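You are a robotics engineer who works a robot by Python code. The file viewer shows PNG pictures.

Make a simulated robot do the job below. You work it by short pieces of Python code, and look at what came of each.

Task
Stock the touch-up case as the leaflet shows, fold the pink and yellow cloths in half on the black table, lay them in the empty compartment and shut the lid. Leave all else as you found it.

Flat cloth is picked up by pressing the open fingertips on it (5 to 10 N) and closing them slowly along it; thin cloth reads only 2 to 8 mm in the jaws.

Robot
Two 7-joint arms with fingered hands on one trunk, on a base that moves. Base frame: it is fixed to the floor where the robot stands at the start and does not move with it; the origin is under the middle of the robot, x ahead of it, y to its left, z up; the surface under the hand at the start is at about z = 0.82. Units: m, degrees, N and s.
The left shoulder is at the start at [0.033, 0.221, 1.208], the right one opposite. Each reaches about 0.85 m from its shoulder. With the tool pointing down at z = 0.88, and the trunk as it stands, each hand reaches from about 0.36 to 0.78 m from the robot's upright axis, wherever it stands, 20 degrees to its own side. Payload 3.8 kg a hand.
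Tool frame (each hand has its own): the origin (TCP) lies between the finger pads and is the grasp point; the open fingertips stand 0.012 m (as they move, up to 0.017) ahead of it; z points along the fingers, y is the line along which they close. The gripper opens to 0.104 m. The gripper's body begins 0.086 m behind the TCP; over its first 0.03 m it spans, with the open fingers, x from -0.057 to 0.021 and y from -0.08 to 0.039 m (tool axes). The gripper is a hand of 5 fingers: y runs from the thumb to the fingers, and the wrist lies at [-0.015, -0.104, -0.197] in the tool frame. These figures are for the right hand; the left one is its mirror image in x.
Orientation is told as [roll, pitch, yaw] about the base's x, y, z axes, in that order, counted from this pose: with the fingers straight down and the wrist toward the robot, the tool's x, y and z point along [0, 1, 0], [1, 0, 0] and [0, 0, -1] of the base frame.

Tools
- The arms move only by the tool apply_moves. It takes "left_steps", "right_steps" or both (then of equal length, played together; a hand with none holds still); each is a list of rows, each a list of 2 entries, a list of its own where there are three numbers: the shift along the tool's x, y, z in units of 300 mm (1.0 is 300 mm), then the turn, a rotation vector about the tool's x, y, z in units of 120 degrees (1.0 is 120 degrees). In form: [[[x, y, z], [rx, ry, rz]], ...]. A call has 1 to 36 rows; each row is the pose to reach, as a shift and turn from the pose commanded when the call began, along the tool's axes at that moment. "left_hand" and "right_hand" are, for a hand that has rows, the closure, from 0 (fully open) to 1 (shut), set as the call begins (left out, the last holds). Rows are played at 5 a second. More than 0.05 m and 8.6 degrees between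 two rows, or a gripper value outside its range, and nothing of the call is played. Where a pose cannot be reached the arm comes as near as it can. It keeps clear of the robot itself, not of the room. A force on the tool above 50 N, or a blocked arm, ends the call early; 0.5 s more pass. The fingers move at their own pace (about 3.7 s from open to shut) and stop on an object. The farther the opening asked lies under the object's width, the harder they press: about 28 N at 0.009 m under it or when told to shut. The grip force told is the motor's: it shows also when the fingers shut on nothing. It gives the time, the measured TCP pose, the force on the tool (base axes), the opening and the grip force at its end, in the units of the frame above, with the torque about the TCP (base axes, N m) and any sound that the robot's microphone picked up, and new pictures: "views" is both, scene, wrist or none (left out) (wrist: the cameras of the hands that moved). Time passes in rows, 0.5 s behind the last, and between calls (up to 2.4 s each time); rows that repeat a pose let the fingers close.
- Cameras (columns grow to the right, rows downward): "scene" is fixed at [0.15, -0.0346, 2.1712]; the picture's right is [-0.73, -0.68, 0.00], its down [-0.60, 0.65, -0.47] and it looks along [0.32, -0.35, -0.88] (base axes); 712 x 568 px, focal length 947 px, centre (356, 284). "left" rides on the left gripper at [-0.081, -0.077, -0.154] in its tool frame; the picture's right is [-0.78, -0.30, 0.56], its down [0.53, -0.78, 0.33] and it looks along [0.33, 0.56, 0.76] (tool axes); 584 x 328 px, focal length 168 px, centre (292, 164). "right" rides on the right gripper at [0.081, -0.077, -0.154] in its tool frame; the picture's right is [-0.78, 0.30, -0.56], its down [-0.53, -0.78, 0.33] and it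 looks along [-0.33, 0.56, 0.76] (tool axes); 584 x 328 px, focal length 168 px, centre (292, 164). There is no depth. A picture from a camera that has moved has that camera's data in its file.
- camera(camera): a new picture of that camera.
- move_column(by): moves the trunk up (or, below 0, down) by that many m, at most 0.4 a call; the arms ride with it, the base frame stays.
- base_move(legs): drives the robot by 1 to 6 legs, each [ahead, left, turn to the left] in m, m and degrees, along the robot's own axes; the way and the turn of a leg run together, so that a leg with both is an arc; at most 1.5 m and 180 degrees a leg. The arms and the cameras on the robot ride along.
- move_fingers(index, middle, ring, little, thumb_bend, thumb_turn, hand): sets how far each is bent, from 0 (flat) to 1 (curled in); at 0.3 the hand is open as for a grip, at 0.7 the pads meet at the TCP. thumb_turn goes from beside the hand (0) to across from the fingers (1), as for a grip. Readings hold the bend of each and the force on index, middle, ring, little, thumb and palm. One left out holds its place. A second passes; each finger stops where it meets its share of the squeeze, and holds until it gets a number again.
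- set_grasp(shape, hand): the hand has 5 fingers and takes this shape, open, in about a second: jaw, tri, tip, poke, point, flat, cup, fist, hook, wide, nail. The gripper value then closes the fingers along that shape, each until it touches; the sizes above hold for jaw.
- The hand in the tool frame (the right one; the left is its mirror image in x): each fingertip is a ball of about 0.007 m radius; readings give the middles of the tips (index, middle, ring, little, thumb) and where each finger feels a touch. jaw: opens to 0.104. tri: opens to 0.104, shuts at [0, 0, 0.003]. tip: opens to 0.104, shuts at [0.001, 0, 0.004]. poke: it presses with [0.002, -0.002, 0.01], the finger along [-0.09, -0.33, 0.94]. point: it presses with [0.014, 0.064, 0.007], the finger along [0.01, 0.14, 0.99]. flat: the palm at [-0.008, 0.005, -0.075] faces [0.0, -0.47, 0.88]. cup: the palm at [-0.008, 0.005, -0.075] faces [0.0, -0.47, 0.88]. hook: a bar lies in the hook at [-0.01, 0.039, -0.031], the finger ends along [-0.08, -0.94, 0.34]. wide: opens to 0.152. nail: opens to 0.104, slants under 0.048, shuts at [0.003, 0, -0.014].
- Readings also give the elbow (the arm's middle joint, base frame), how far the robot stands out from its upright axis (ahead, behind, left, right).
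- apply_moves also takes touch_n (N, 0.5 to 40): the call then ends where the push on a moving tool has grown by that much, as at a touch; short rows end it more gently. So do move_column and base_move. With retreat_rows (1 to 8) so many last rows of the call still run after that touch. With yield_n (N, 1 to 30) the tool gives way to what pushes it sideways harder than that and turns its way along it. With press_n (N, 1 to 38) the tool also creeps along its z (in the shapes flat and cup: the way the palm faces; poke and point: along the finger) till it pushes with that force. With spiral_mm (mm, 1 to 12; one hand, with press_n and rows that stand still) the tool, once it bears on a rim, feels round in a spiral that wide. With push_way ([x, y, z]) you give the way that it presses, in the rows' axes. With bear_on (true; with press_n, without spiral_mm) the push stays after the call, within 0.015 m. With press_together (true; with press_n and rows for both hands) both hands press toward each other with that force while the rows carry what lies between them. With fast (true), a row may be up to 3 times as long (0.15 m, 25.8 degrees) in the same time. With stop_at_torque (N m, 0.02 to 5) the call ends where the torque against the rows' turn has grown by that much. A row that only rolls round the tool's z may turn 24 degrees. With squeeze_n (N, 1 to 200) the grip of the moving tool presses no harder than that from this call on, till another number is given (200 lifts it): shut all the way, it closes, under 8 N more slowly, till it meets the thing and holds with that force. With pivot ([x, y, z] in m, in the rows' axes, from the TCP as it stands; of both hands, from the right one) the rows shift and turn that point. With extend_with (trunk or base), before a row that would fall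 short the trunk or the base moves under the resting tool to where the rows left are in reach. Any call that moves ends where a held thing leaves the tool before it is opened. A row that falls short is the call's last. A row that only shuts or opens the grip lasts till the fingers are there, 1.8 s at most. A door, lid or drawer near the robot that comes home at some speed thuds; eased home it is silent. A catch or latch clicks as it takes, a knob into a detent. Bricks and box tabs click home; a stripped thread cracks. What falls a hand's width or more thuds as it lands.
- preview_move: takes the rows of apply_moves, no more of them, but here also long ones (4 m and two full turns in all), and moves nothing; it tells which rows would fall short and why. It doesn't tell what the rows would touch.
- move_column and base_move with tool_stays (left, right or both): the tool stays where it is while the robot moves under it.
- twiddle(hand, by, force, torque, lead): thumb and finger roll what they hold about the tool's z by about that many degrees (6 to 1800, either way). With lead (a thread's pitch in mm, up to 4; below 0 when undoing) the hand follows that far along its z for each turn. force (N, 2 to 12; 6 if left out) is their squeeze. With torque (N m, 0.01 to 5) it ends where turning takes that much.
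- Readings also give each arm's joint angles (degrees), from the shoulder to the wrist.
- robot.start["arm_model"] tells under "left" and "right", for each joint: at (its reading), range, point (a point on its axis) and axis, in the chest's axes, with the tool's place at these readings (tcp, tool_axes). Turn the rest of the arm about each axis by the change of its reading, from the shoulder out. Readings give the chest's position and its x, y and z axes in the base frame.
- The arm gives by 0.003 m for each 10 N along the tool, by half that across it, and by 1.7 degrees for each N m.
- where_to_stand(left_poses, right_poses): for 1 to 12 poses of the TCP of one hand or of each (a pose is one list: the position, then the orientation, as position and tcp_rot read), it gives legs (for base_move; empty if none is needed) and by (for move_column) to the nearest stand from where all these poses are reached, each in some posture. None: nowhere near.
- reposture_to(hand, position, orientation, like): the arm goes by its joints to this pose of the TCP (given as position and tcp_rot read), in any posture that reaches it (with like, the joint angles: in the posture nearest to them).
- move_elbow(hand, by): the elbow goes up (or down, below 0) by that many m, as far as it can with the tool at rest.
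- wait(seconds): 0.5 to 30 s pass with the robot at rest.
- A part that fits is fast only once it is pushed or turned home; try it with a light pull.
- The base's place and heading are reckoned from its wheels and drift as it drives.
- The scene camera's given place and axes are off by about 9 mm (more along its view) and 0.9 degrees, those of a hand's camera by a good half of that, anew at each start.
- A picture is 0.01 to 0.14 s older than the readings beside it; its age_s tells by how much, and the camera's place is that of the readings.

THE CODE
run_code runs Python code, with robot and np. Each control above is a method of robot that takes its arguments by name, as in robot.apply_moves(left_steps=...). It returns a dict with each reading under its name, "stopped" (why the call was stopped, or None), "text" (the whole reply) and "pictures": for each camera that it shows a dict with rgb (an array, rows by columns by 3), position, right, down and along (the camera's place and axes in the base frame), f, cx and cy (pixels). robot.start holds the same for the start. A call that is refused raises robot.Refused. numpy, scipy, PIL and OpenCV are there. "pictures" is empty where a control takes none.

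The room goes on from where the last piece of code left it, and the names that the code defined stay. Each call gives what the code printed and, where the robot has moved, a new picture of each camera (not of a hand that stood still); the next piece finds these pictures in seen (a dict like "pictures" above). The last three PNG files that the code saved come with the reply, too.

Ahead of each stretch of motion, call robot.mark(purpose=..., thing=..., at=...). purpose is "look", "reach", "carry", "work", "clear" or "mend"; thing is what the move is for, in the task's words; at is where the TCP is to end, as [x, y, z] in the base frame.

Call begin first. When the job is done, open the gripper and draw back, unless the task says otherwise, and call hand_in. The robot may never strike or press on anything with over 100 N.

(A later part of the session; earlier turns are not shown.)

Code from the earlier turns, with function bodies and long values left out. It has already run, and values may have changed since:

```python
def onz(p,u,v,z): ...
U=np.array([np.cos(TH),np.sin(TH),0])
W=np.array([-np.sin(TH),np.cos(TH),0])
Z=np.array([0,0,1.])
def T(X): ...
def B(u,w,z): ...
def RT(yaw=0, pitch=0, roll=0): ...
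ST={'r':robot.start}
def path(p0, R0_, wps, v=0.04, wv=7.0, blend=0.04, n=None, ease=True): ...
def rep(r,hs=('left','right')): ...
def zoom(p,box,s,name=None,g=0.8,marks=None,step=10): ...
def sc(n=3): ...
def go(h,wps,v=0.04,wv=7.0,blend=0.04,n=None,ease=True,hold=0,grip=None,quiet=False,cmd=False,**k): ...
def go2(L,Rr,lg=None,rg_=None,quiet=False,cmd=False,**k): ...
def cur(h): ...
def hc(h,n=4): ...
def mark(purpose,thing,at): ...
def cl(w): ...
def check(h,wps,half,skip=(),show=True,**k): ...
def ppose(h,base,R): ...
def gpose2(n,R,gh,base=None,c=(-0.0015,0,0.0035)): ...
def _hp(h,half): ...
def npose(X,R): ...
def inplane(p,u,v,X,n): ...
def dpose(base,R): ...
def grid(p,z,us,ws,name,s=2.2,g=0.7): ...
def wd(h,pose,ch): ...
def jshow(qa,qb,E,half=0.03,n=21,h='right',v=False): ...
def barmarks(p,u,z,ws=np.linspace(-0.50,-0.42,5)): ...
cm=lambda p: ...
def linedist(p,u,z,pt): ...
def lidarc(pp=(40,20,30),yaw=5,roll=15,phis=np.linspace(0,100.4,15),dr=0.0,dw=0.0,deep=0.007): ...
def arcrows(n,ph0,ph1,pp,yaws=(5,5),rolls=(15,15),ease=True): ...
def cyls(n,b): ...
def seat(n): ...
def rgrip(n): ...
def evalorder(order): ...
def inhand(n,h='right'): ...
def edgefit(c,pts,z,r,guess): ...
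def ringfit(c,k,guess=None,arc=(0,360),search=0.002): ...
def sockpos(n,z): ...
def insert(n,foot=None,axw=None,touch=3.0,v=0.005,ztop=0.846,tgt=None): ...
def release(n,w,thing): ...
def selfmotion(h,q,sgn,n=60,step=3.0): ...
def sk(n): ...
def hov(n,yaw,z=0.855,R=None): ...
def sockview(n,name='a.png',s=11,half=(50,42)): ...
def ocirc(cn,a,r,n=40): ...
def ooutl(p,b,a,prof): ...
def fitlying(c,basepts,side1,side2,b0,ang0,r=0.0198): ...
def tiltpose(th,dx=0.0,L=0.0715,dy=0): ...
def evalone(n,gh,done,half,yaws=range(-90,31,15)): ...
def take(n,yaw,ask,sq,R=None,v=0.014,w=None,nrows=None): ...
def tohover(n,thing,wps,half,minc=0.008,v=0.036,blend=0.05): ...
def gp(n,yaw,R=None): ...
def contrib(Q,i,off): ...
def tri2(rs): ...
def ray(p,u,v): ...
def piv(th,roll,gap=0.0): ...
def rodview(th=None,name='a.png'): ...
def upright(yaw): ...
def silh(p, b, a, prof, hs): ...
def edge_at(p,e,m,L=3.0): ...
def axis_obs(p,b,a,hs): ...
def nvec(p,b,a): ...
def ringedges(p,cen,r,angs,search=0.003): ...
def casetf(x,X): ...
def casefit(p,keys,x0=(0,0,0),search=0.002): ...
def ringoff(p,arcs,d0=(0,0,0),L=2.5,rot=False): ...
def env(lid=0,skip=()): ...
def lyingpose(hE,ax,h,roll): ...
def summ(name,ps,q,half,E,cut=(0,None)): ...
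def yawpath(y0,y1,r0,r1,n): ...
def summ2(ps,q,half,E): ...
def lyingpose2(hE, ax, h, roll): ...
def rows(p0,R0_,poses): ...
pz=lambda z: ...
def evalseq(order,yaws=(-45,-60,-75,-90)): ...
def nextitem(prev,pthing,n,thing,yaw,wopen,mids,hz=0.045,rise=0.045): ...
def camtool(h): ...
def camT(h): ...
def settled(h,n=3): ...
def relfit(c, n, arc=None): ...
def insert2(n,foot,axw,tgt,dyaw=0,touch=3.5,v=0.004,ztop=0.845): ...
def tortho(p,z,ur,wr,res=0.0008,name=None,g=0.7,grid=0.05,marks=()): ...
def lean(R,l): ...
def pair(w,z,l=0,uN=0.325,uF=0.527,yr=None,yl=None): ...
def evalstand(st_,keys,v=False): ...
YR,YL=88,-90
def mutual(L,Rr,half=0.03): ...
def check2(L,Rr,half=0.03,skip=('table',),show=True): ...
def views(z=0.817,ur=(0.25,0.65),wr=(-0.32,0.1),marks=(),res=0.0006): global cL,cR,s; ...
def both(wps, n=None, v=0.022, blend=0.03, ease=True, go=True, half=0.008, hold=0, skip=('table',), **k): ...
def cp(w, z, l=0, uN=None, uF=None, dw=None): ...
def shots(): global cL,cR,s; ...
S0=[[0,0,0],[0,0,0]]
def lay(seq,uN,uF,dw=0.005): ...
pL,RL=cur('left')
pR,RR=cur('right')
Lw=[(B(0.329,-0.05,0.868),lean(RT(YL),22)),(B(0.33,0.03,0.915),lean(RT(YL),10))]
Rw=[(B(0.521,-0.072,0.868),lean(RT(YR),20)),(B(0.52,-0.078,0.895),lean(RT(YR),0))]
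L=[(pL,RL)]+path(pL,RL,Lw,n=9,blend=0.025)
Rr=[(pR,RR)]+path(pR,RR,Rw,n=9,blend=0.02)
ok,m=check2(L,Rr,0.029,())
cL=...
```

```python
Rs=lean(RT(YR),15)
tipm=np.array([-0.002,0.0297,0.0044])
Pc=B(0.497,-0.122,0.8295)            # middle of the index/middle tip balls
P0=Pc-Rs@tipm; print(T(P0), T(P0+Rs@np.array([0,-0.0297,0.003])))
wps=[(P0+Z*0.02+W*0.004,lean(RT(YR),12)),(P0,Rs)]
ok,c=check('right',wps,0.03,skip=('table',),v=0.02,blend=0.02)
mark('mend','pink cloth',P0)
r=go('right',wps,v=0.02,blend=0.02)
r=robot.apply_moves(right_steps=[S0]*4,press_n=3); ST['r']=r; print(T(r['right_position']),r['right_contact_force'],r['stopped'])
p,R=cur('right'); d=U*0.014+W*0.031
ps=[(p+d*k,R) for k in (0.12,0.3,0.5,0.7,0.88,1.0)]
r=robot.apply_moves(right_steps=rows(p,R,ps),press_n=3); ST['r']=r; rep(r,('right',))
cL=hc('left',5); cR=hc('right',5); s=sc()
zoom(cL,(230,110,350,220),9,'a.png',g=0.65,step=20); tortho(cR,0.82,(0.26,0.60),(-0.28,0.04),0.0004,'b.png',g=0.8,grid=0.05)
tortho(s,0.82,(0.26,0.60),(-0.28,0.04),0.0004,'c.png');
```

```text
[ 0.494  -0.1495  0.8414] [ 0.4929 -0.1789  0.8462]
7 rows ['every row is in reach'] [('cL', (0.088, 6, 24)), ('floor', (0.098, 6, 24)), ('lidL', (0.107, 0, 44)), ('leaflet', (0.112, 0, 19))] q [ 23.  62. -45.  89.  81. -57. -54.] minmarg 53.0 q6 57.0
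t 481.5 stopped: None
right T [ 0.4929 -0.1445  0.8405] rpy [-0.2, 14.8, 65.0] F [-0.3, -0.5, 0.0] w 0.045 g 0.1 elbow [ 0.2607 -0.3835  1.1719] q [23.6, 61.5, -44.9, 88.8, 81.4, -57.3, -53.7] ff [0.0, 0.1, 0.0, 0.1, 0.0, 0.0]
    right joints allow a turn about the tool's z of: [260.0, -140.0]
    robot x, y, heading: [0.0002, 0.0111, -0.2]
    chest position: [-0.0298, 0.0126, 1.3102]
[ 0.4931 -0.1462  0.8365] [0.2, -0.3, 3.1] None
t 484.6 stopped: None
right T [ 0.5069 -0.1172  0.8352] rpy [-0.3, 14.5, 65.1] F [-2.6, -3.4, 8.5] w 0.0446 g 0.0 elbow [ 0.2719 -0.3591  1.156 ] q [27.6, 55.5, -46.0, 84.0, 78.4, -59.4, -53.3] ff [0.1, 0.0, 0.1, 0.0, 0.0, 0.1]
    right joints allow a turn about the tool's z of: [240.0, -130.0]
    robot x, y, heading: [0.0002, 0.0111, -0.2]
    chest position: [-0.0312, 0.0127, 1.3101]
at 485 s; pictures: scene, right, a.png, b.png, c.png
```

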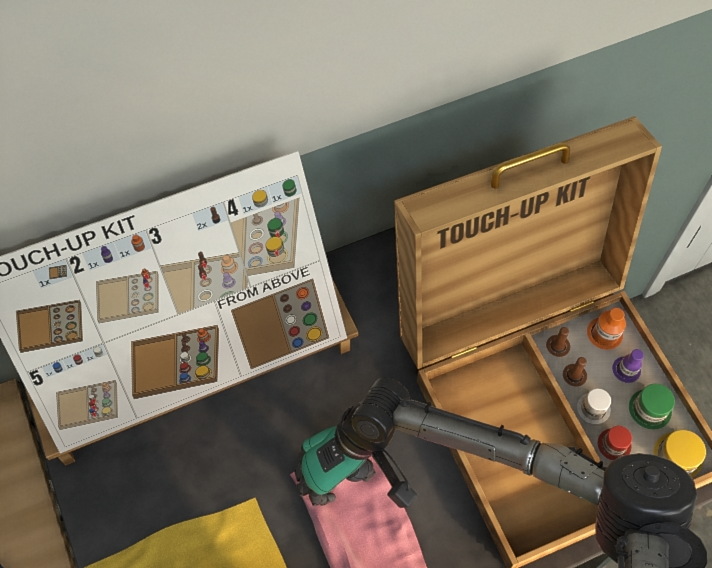

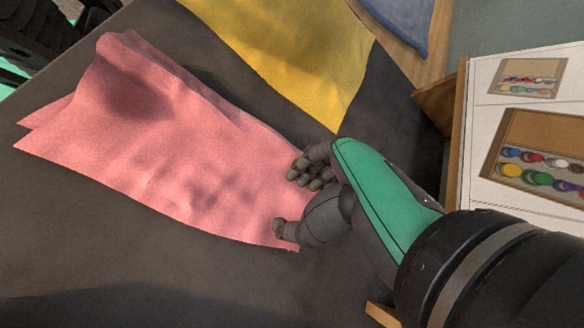

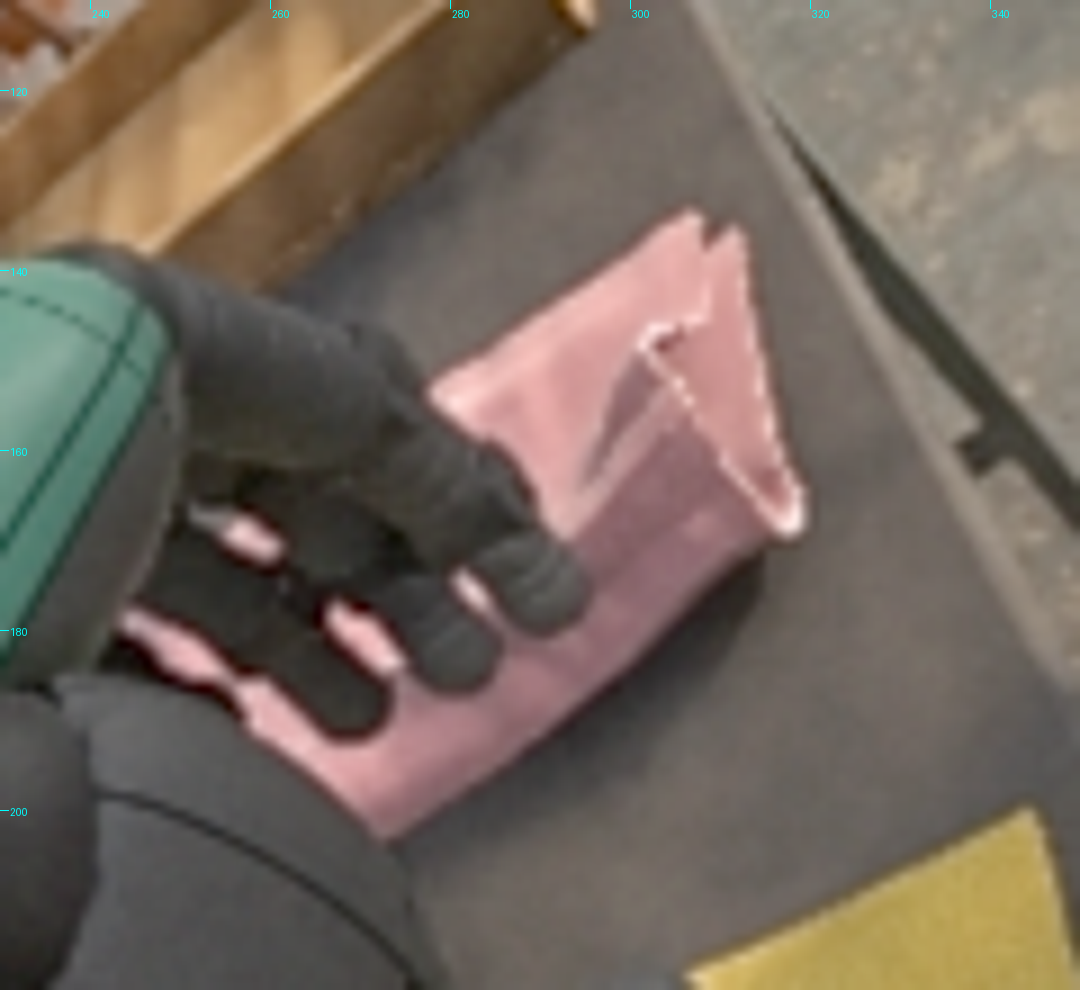

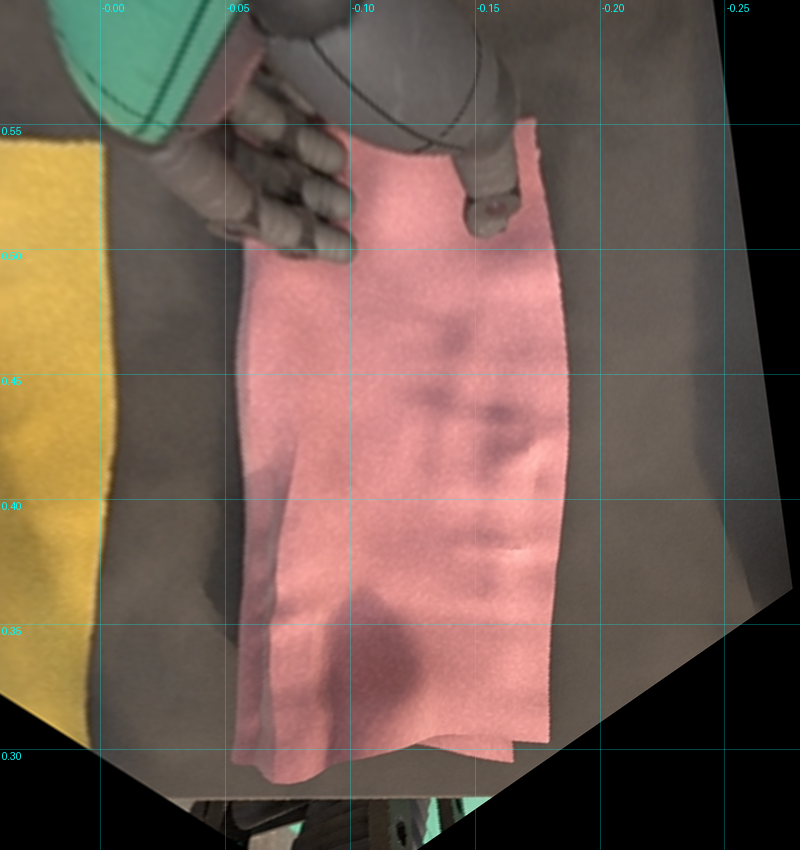

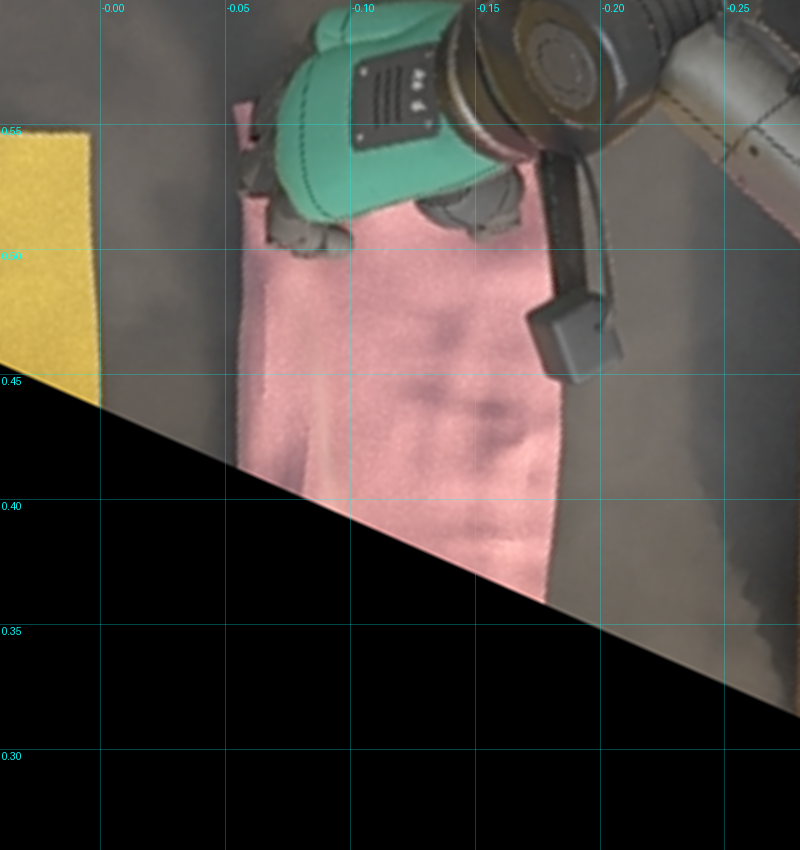

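```python
pL,RL=cur('left'); pR,RR=cur('right')
Lw=[(B(0.332,0.115,0.895),lean(RT(YL),3)),(B(0.332,0.134,0.858),RT(YL))]
Rw=[(pR+Z*0.045+W*0.012,lean(RT(YR),12)),(B(0.517,0.10,0.89),lean(RT(YR),2)),(B(0.518,0.127,0.857),RT(YR))]
Rr=path(pR,RR,Rw,v=0.03,blend=0.035); L=path(pL,RL,Lw,n=len(Rr),blend=0.03)
ok,m=check2(L,Rr,0.029,('table',))
```

```text
left 12 [('cF', (0.281, 0, 0)), ('cL', (0.281, 0, 0)), ('leaflet', (0.293, 11, 38))] q [ 53.  28. -82.  84. -88.  59. 111.] marg 45.0 err 0.0002
right 12 [('leaflet', (0.107, 11, 38)), ('shelf', (0.109, 11, 38)), ('lidL', (0.118, 0, 44))] q [ 42.  26. -52.  66.  73. -54. -47.] marg 49.0 err 0.0002
['every row is in reach'] mutual (0.091, 11) step 1.5 deg 0.031 m
at 485 s; pictures: scene
```

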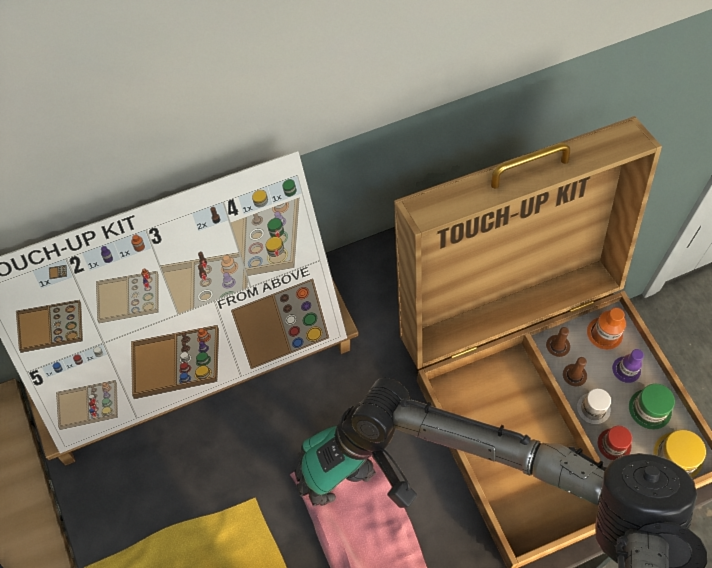

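```python
mark('reach','yellow cloth',Rw[-1][0])
r=go2(L,Rr)
cL=hc('left',5); cR=hc('right',5); s=sc()
tL=T(cur('left')[0]); tR=T(cur('right')[0])
tortho(cL,0.817,(0.26,0.60),(-0.06,0.30),0.0004,'a.png',marks=[tL[:2]]); tortho(cR,0.817,(0.26,0.60),(-0.06,0.30),0.0004,'b.png',marks=[tR[:2]])
tortho(s,0.817,(0.26,0.60),(-0.28,0.30),0.0005,'c.png');
```

```text
t 487.5 stopped: None
left T [0.3328 0.1388 0.8585] rpy [0.1, 0.3, -112.9] F [0.2, 0.6, 0.0] w 0.0443 g 0.2 elbow [0.0773 0.4066 1.1489] q [54.0, 27.8, -83.4, 84.7, -87.1, 58.0, 111.9] ff [0.0, 0.1, 0.0, 0.0, 0.0, 0.1]
right T [0.5192 0.1322 0.8526] rpy [-0.3, 0.3, 64.8] F [0.4, -0.3, 0.1] w 0.0462 g 0.0 elbow [ 0.306  -0.2068  1.1121] q [41.0, 24.6, -49.1, 65.6, 70.6, -55.2, -47.5] ff [0.1, 0.0, 0.0, 0.0, 0.0, 0.1]
    left joints allow a turn about the tool's z of: [280.0, -40.0]
    right joints allow a turn about the tool's z of: [160.0, -40.0]
    robot x, y, heading: [0.0002, 0.0111, -0.2]
    chest position: [-0.0298, 0.0128, 1.3102]
at 487 s; pictures: scene, right, left, a.png, b.png, c.png
```

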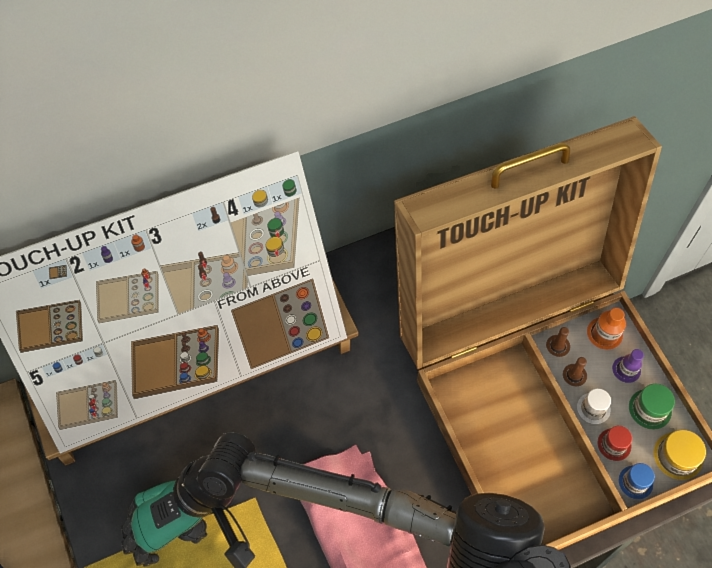

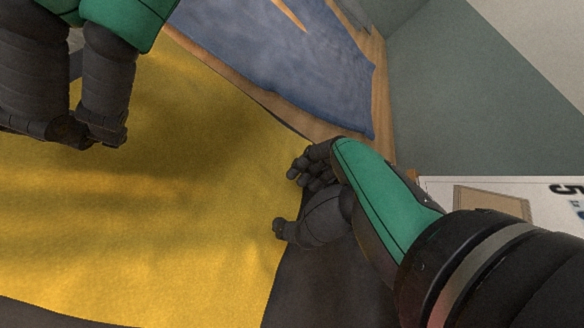

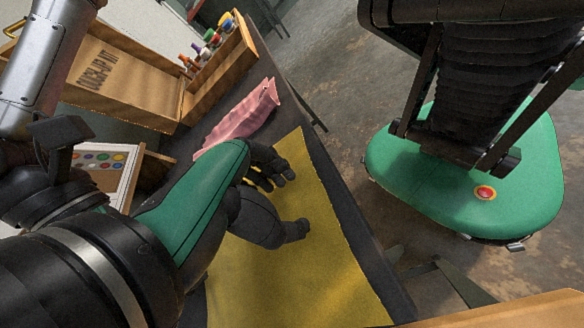

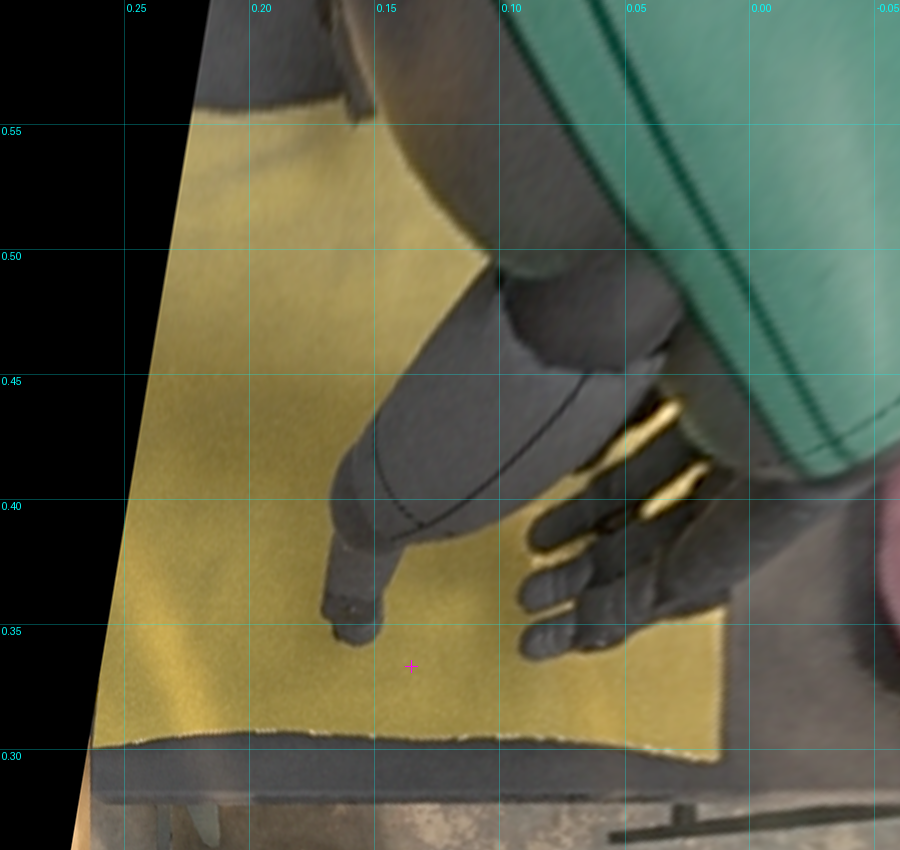

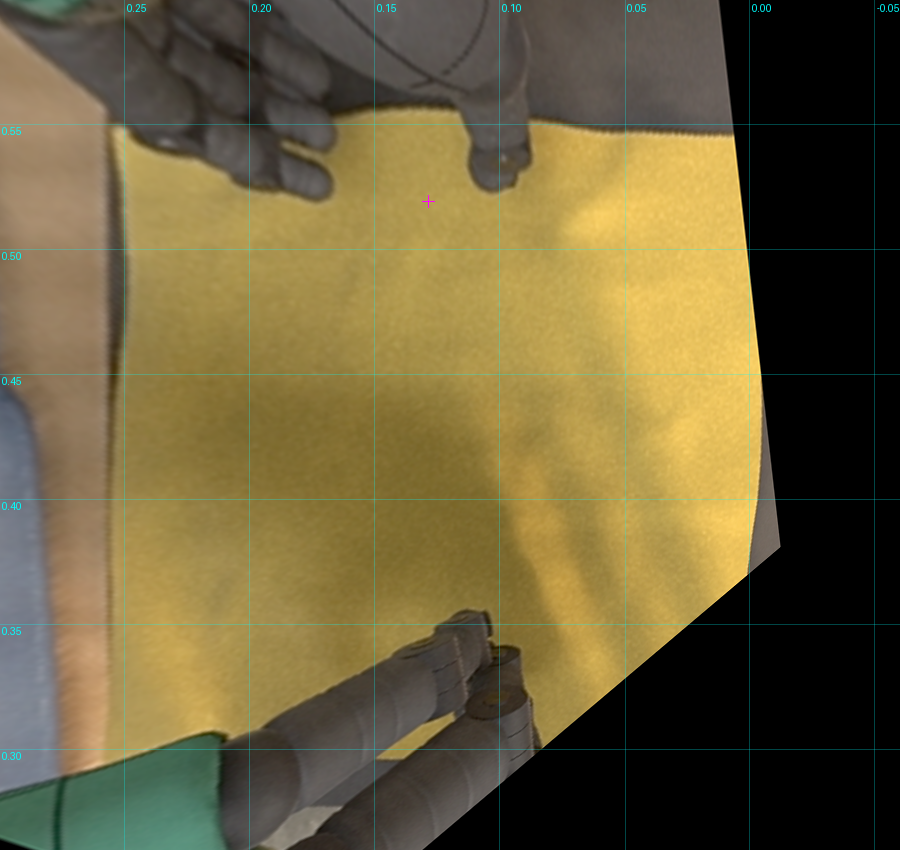

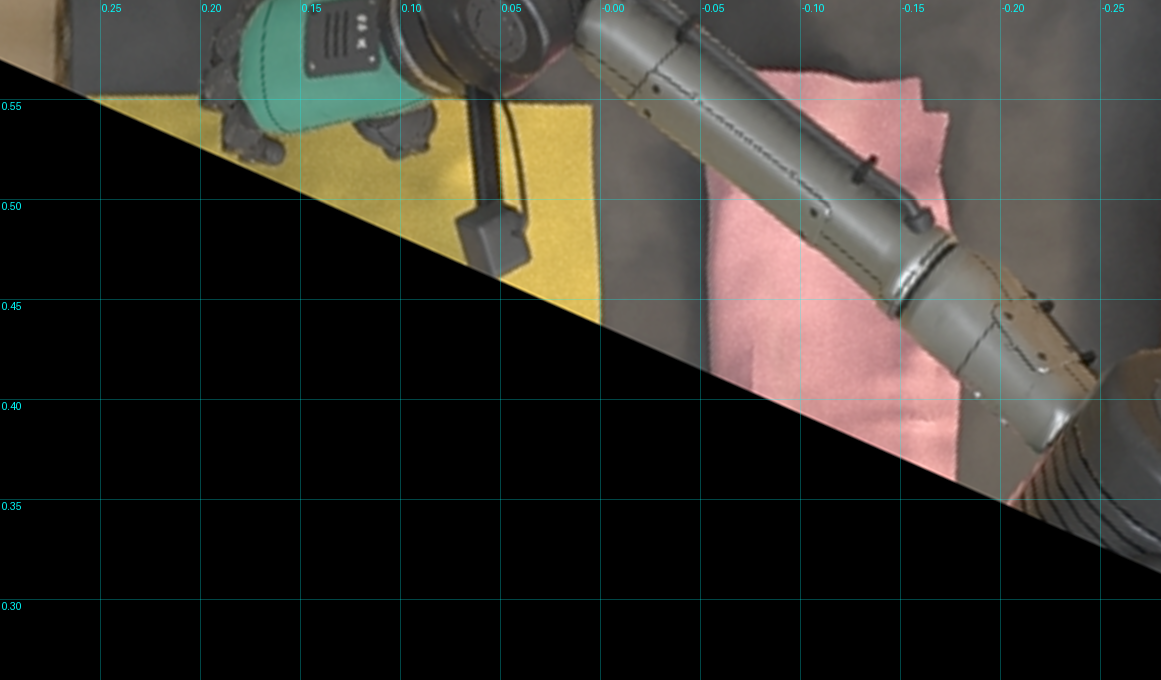

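```python
def pinch2(press=6,pre=4,stage=0.014):
    r=robot.apply_moves(left_steps=[S0]*pre,right_steps=[S0]*pre,press_n=press); ST['r']=r
    def show(r):
        print('t',r['clock'],r['stopped'])
        for h in ('left','right'): print(' ',h,T(r[h+'_position']),r[h+'_contact_force'],r[h+'_width'],r[h+'_gripper_force'],np.round(np.array(r[h+'_fingertips'])[:,1]*1000,1))
    show(r)
    if min(r['left_contact_force'][2],r['right_contact_force'][2])<3.5:
        r=robot.apply_moves(left_steps=[S0]*3,right_steps=[S0]*3,press_n=press); ST['r']=r; show(r)
    r=robot.apply_moves(left_steps=[S0]*4,right_steps=[S0]*4,left_hand=cl(stage),right_hand=cl(stage),press_n=press); ST['r']=r; show(r)
    good=not r['stopped']
    for h in ('left','right'):
        tp=np.array(r[h+'_fingertips']); good&=abs(tp[0,1]-tp[1,1])<0.004 and abs(tp[0,1]+tp[4,1])<0.007
    if good:
        r=robot.apply_moves(left_steps=[S0]*2,right_steps=[S0]*2,left_hand=1.0,right_hand=1.0,press_n=press); ST['r']=r; show(r)
    return good
wp=[((B(0.329,0.138,0.832),lean(RT(YL),1)),(B(0.522,0.125,0.831),lean(RT(YR),-1)))]
mark('reach','yellow cloth',wp[0][1][0])
r=both(wp,n=4,half=0.03,quiet=True)
mark('work','yellow cloth',wp[0][1][0])
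print(pinch2())
cL=hc('left',5); cR=hc('right',5)
zoom(cL,(220,110,400,290),5,'a.png',g=0.7,step=20); zoom(cR,(160,100,380,280),5,'b.png',g=0.7,step=20)
```

```text
left 4 [('leaflet', (0.292, 0, 38)), ('shelf', (0.294, 0, 38)), ('cL', (0.364, 0, 3))] q [ 52.  27. -85.  81. -85.  56. 107.] marg 50.0 err 0.0002
right 4 [('leaflet', (0.102, 3, 38)), ('shelf', (0.103, 3, 38)), ('cF', (0.19, 3, 49))] q [ 40.  23. -49.  61.  74. -53. -53.] marg 46.0 err 0.0002
['every row is in reach'] mutual (0.088, 0) step 0.5 deg 0.010 m
t 489.8 None
  left [0.3285 0.1402 0.8312] [-0.4, 1.7, 6.7] 0.045 0.0 [ 29.9  29.4  30.3  31.7 -31.4]
  right [0.5211 0.1281 0.8287] [-0.5, -1.0, 6.2] 0.0462 0.1 [ 30.1  29.3  30.2  31.6 -31.3]
t 491.9 stopped in row 3 (right hand): the held thing left the tool; the commanded pose is now the measured one
  left [0.3291 0.1392 0.8313] [-0.1, 0.6, 4.4] 0.013 0.0 [ 16.   15.   13.1  16.6 -15.5]
  right [0.5215 0.1278 0.8283] [-1.0, -2.0, 5.6] 0.013 0.0 [ 14.1  13.7  15.1  17.  -11.1]
False
at 492 s; pictures: scene, right, left, a.png, b.png
```

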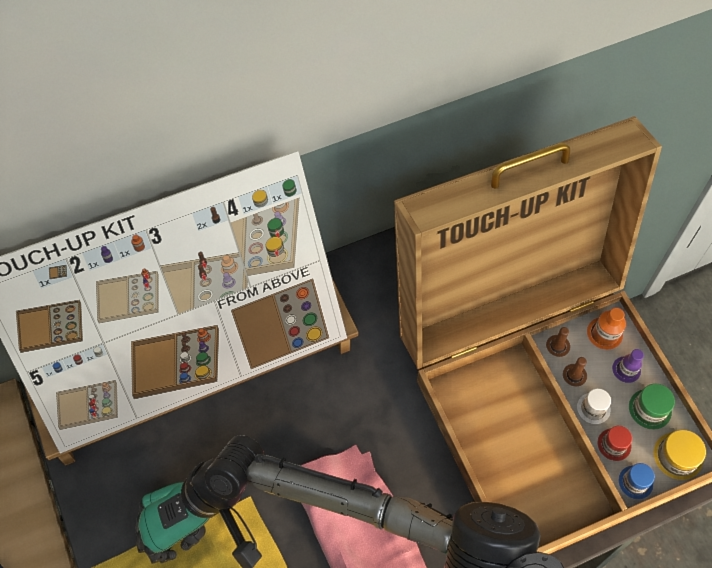

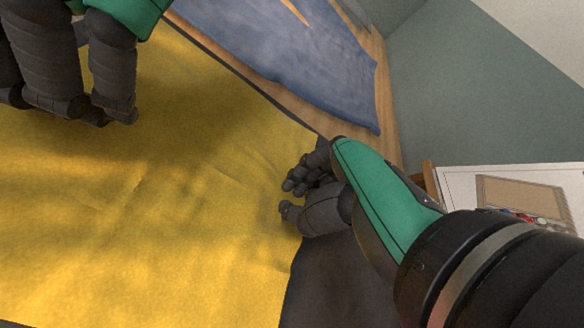

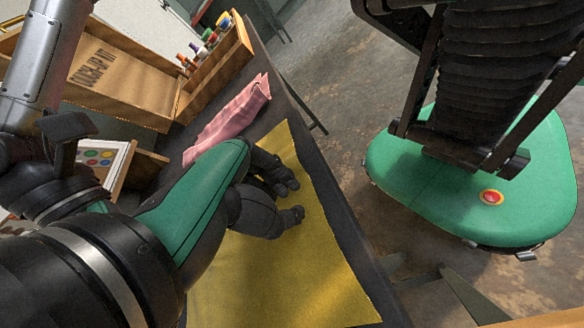

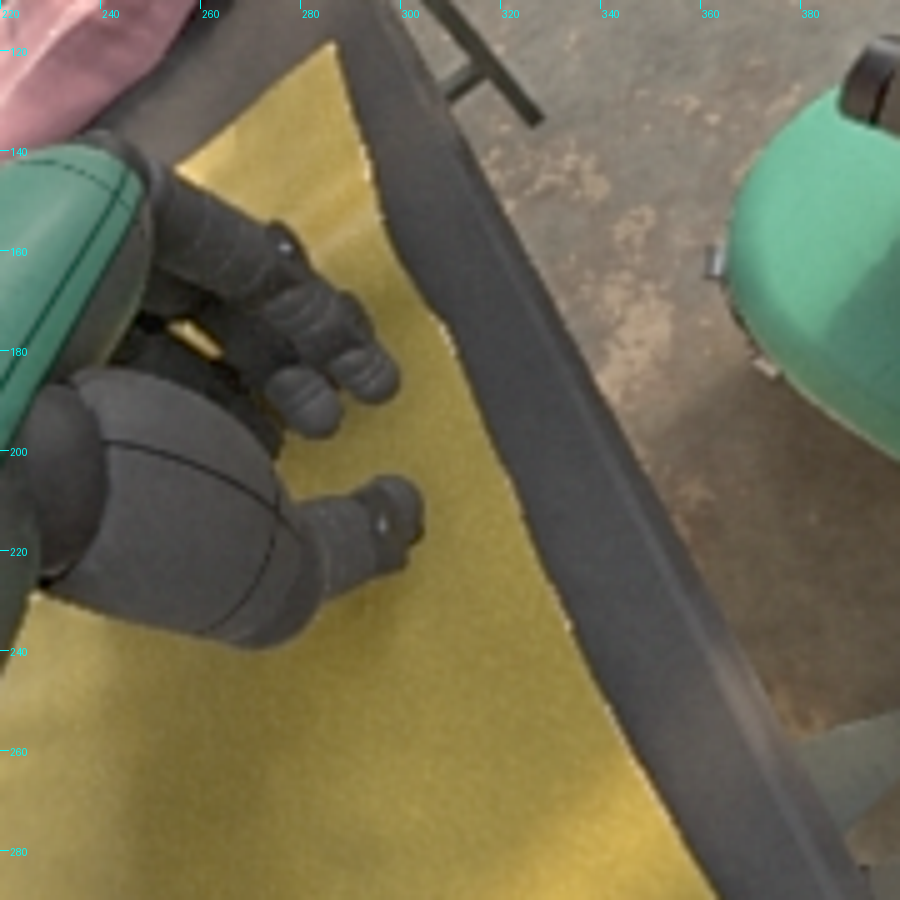

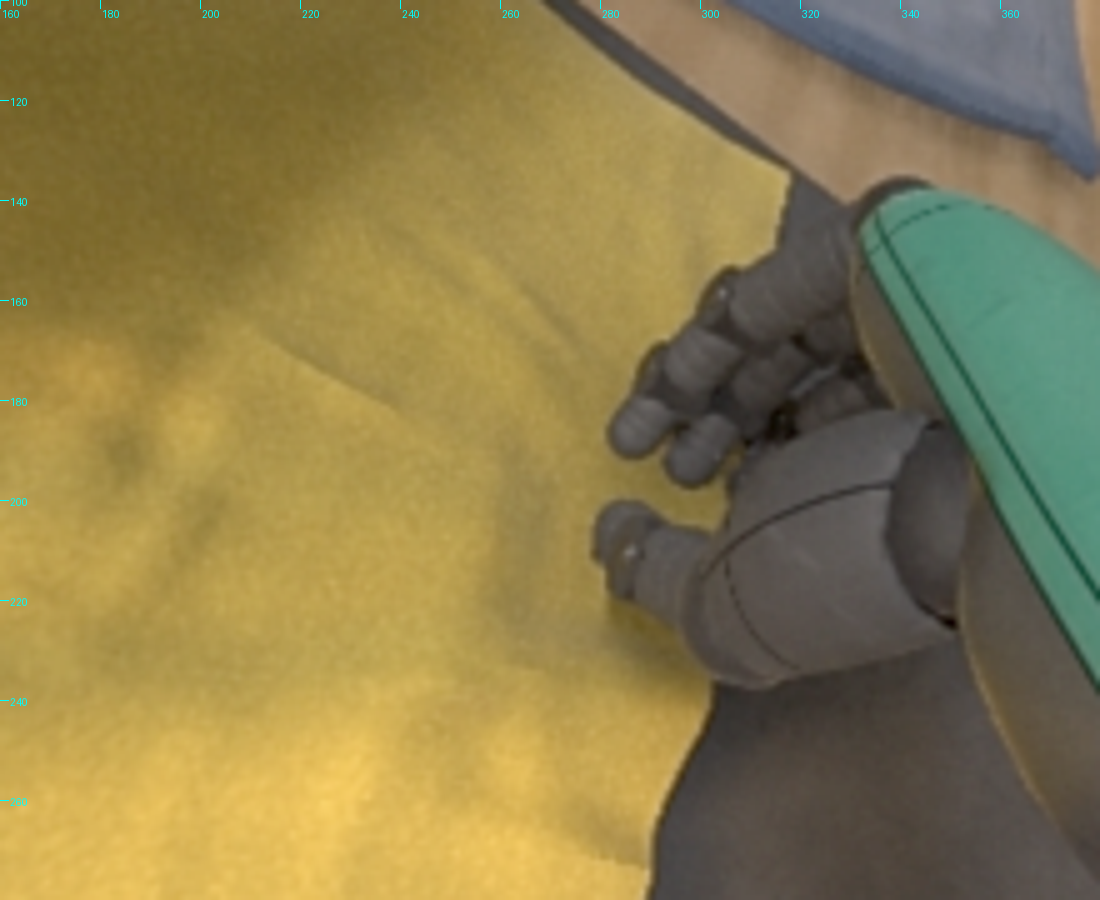

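```python
cL=hc('left',10); cR=hc('right',10); s=sc(5)
tL=T(cur('left')[0]); tR=T(cur('right')[0])
tortho(cL,0.817,(0.26,0.60),(-0.06,0.30),0.0004,'a.png',marks=[tL[:2]]); tortho(cR,0.817,(0.26,0.60),(-0.06,0.30),0.0004,'b.png',marks=[tR[:2]])
tortho(s,0.817,(0.40,0.60),(-0.1,0.30),0.0004,'c.png');
print(ST['r']['text'])
```

```text
clock: 491.9
left_position: [0.3573, -0.0004, 0.8313]
left_tcp_rot: [-0.1, -1.5, -113.0]
left_contact_force: [-0.1, 0.6, 4.4]
left_mean force: [-0.64, 1.35, 7.75]
left_ft_torque: [-0.07, 0.03, 0.02]
left_width: 0.013
left_gripper_force: 0.0
left_shape: jaw
left_bend: [0.63, 0.63, 0.65, 0.64, 0.65, 1.0]
left_finger forces: [0.1, 0.0, 0.1, 0.0, 0.5, 0.0]
left_fingertips: [[-0.0067, 0.016, 0.0048], [0.0118, 0.015, 0.0048], [0.0273, 0.0131, -0.0002], [0.0431, 0.0166, -0.0117], [0.0003, -0.0155, 0.0023]]
left_touch: [-, -, -, -, [-0.0034, -0.0198, 0.0117]]
left_joint angles: [50.9, 26.6, -82.9, 80.0, -85.1, 56.5, 106.1]
left_elbow: [0.2229, 0.338, 1.1361]
right_position: [0.53, -0.0861, 0.8283]
right_tcp_rot: [0.0, -0.9, 64.8]
right_contact_force: [-1.0, -2.0, 5.6]
right_mean force: [0.88, 1.19, 2.84]
right_ft_torque: [0.09, 0.0, 0.02]
right_width: 0.013
right_gripper_force: 0.0
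right_shape: jaw
right_bend: [0.66, 0.65, 0.65, 0.64, 0.66, 1.0]
right_finger forces: [0.0, 0.0, 0.1, 0.0, 0.0, 0.0]
right_fingertips: [[0.0061, 0.0141, 0.0042], [-0.0109, 0.0137, 0.0036], [-0.0269, 0.0151, 0.0], [-0.0432, 0.017, -0.0128], [-0.0006, -0.0111, 0.0021]]
right_joint angles: [39.9, 22.6, -48.0, 60.0, 73.0, -52.8, -53.5]
right_elbow: [0.2, -0.3009, 1.1059]
left joints allow a turn about the tool's z of: [270.0, -40.0]
right joints allow a turn about the tool's z of: [150.0, -30.0]
trunk travel left (down, up): [-0.38, 0.076]
robot x, y, heading: [0.0002, 0.011, -0.2]
stands out: [0.61, 0.32, 0.4, 0.39]
chest position: [-0.031, 0.0124, 1.3102]
chest axes: [[0.9999, -0.0013, -0.0159], [0.0013, 1.0, 0.0001], [0.0159, -0.0001, 0.9999]]
stopped in row 3 (right hand): the held thing left the tool; the commanded pose is now the measured one
at 492 s; pictures: a.png, b.png, c.png
```

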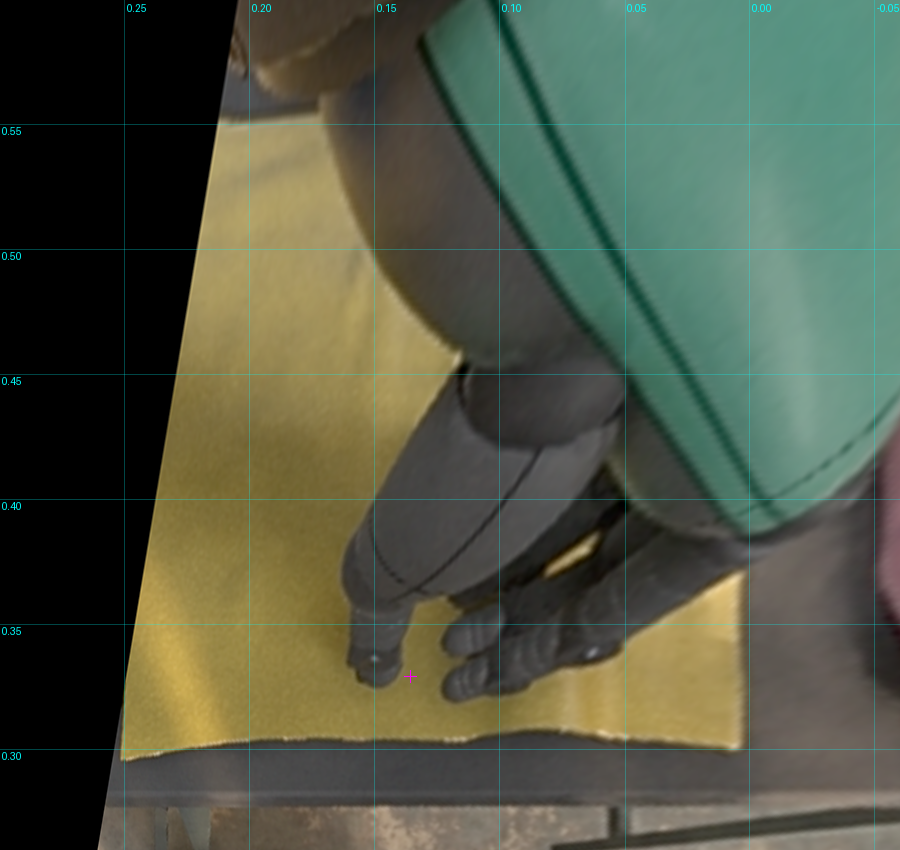

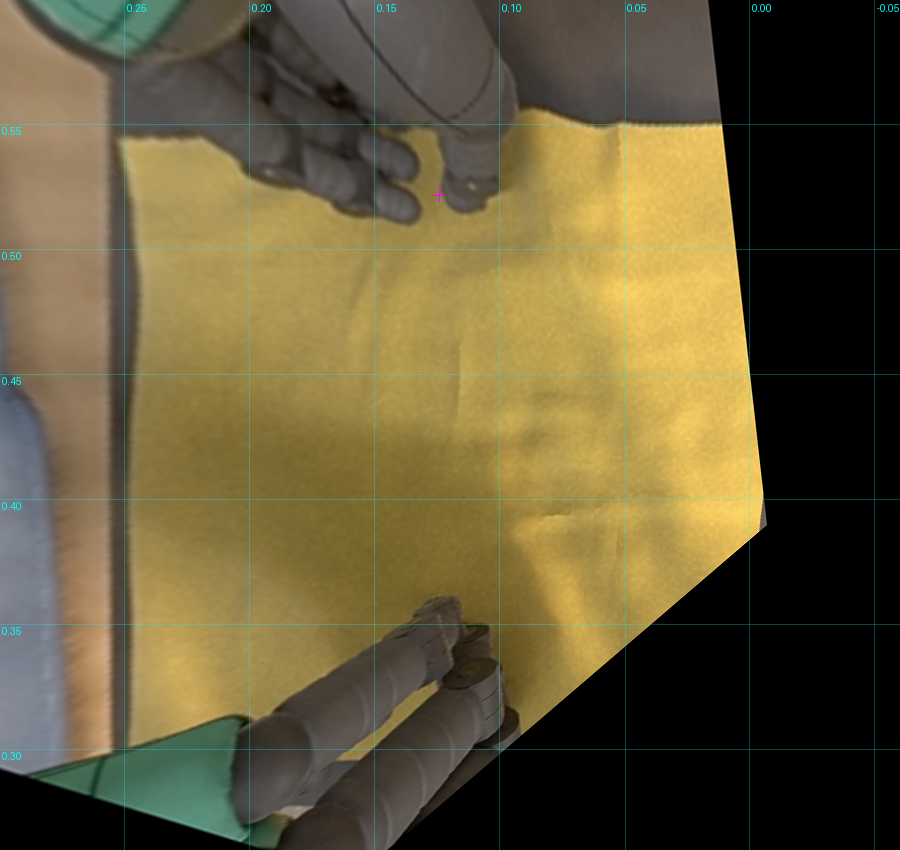

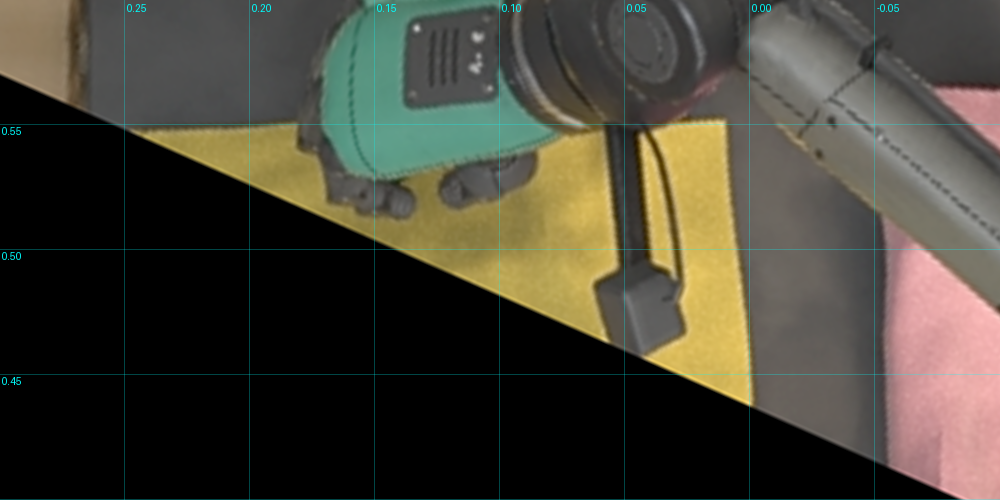

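```python
def show2(r,hs=('left','right')):
    print('t',r['clock'],r['stopped'])
    for h in hs: print(' ',h,T(r[h+'_position']),r[h+'_tcp_rot'],r[h+'_contact_force'],r.get(h+'_mean force'),r[h+'_width'],r[h+'_gripper_force'],np.round(np.array(r[h+'_fingertips'])[:,1]*1000,1),r[h+'_finger forces'])
def still2(n,**k):
    r=robot.apply_moves(left_steps=[S0]*n,right_steps=[S0]*n,**k); ST['r']=r; show2(r); return r
pL,RL=cur('left'); pR,RR=cur('right')
PL=B(0.330,0.128,0.8325); PR=B(0.521,0.125,0.831)
Lw=[(pL+Z*0.012,RT(YL)),(PL+Z*0.010,RT(YL)),(PL,RT(YL))]; Rw=[(pR+Z*0.013,RT(YR)),(PR+Z*0.010,RT(YR)),(PR,RT(YR))]
def seqp(p0,R0,Wp):
    a,b,c=[w[0] for w in Wp]; R=Wp[0][1]
    return [(p0+(a-p0)*0.7,R),(a,R)]+[(a+(b-a)*k,R) for k in np.linspace(0.2,1,6)]+[(b+(c-b)*k,R) for k in (0.4,0.8,1)]
mark('mend','yellow cloth',PR)
r=go2(seqp(pL,RL,Lw),seqp(pR,RR,Rw),lg=cl(0.072),rg_=cl(0.072),quiet=True); show2(r)
r=still2(4,press_n=8)
mark('work','yellow cloth',PR)
r=still2(3,press_n=8,left_hand=cl(0.04),right_hand=cl(0.04))
cL=hc('left',5); cR=hc('right',5)
zoom(cL,(220,110,420,328),4.5,'a.png',g=0.7,step=20); zoom(cR,(160,100,380,300),5,'b.png',g=0.7,step=20)
```

```text
t 494.5 None
  left [0.3291 0.1322 0.8307] [-0.2, 0.2, -113.0] [0.4, 0.9, 0.9] None 0.071 0.0 [ 42.3  43.2  44.1  44.5 -43.8] [0.1, 0.0, 0.0, 0.0, 0.0, 0.0]
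  right [0.5211 0.1296 0.8292] [-0.1, 0.0, 64.8] [0.1, -0.6, 0.5] None 0.0704 0.0 [ 42.5  42.8  45.1  43.3 -43.9] [0.1, 0.1, 0.1, 0.1, 0.0, 0.1]
t 496.0 None
  left [0.3292 0.1317 0.8301] [0.0, -0.1, -112.9] [0.9, 2.8, 9.1] [0.62, 2.07, 7.0] 0.071 0.0 [ 41.5  42.1  44.1  44.5 -43.8] [0.0, 0.0, 0.0, 0.1, 0.0, 0.1]
  right [0.5209 0.1309 0.8285] [-0.2, -0.4, 65.1] [-0.3, -1.4, 9.7] [0.06, -0.73, 7.28] 0.0735 0.1 [ 42.5  41.7  45.1  43.3 -43.9] [0.0, 0.1, 0.0, 0.0, 0.1, 0.1]
t 498.5 None
  left [0.3287 0.1293 0.8302] [-0.1, -0.3, -113.0] [-1.6, -1.4, 10.5] [-1.58, -1.68, 9.72] 0.0177 0.9 [ 12.4  18.   10.8  12.2 -15.4] [0.0, 0.0, 0.0, 0.0, 0.0, 0.0]
  right [0.5204 0.1333 0.8284] [-0.4, -0.7, 65.2] [1.9, 3.6, 9.7] [1.74, 3.09, 8.73] 0.0174 1.1 [  8.3  18.9   8.5  10.3 -17.2] [0.0, 0.1, 0.1, 0.1, 0.0, 0.1]
at 499 s; pictures: scene, right, left, a.png, b.png
```

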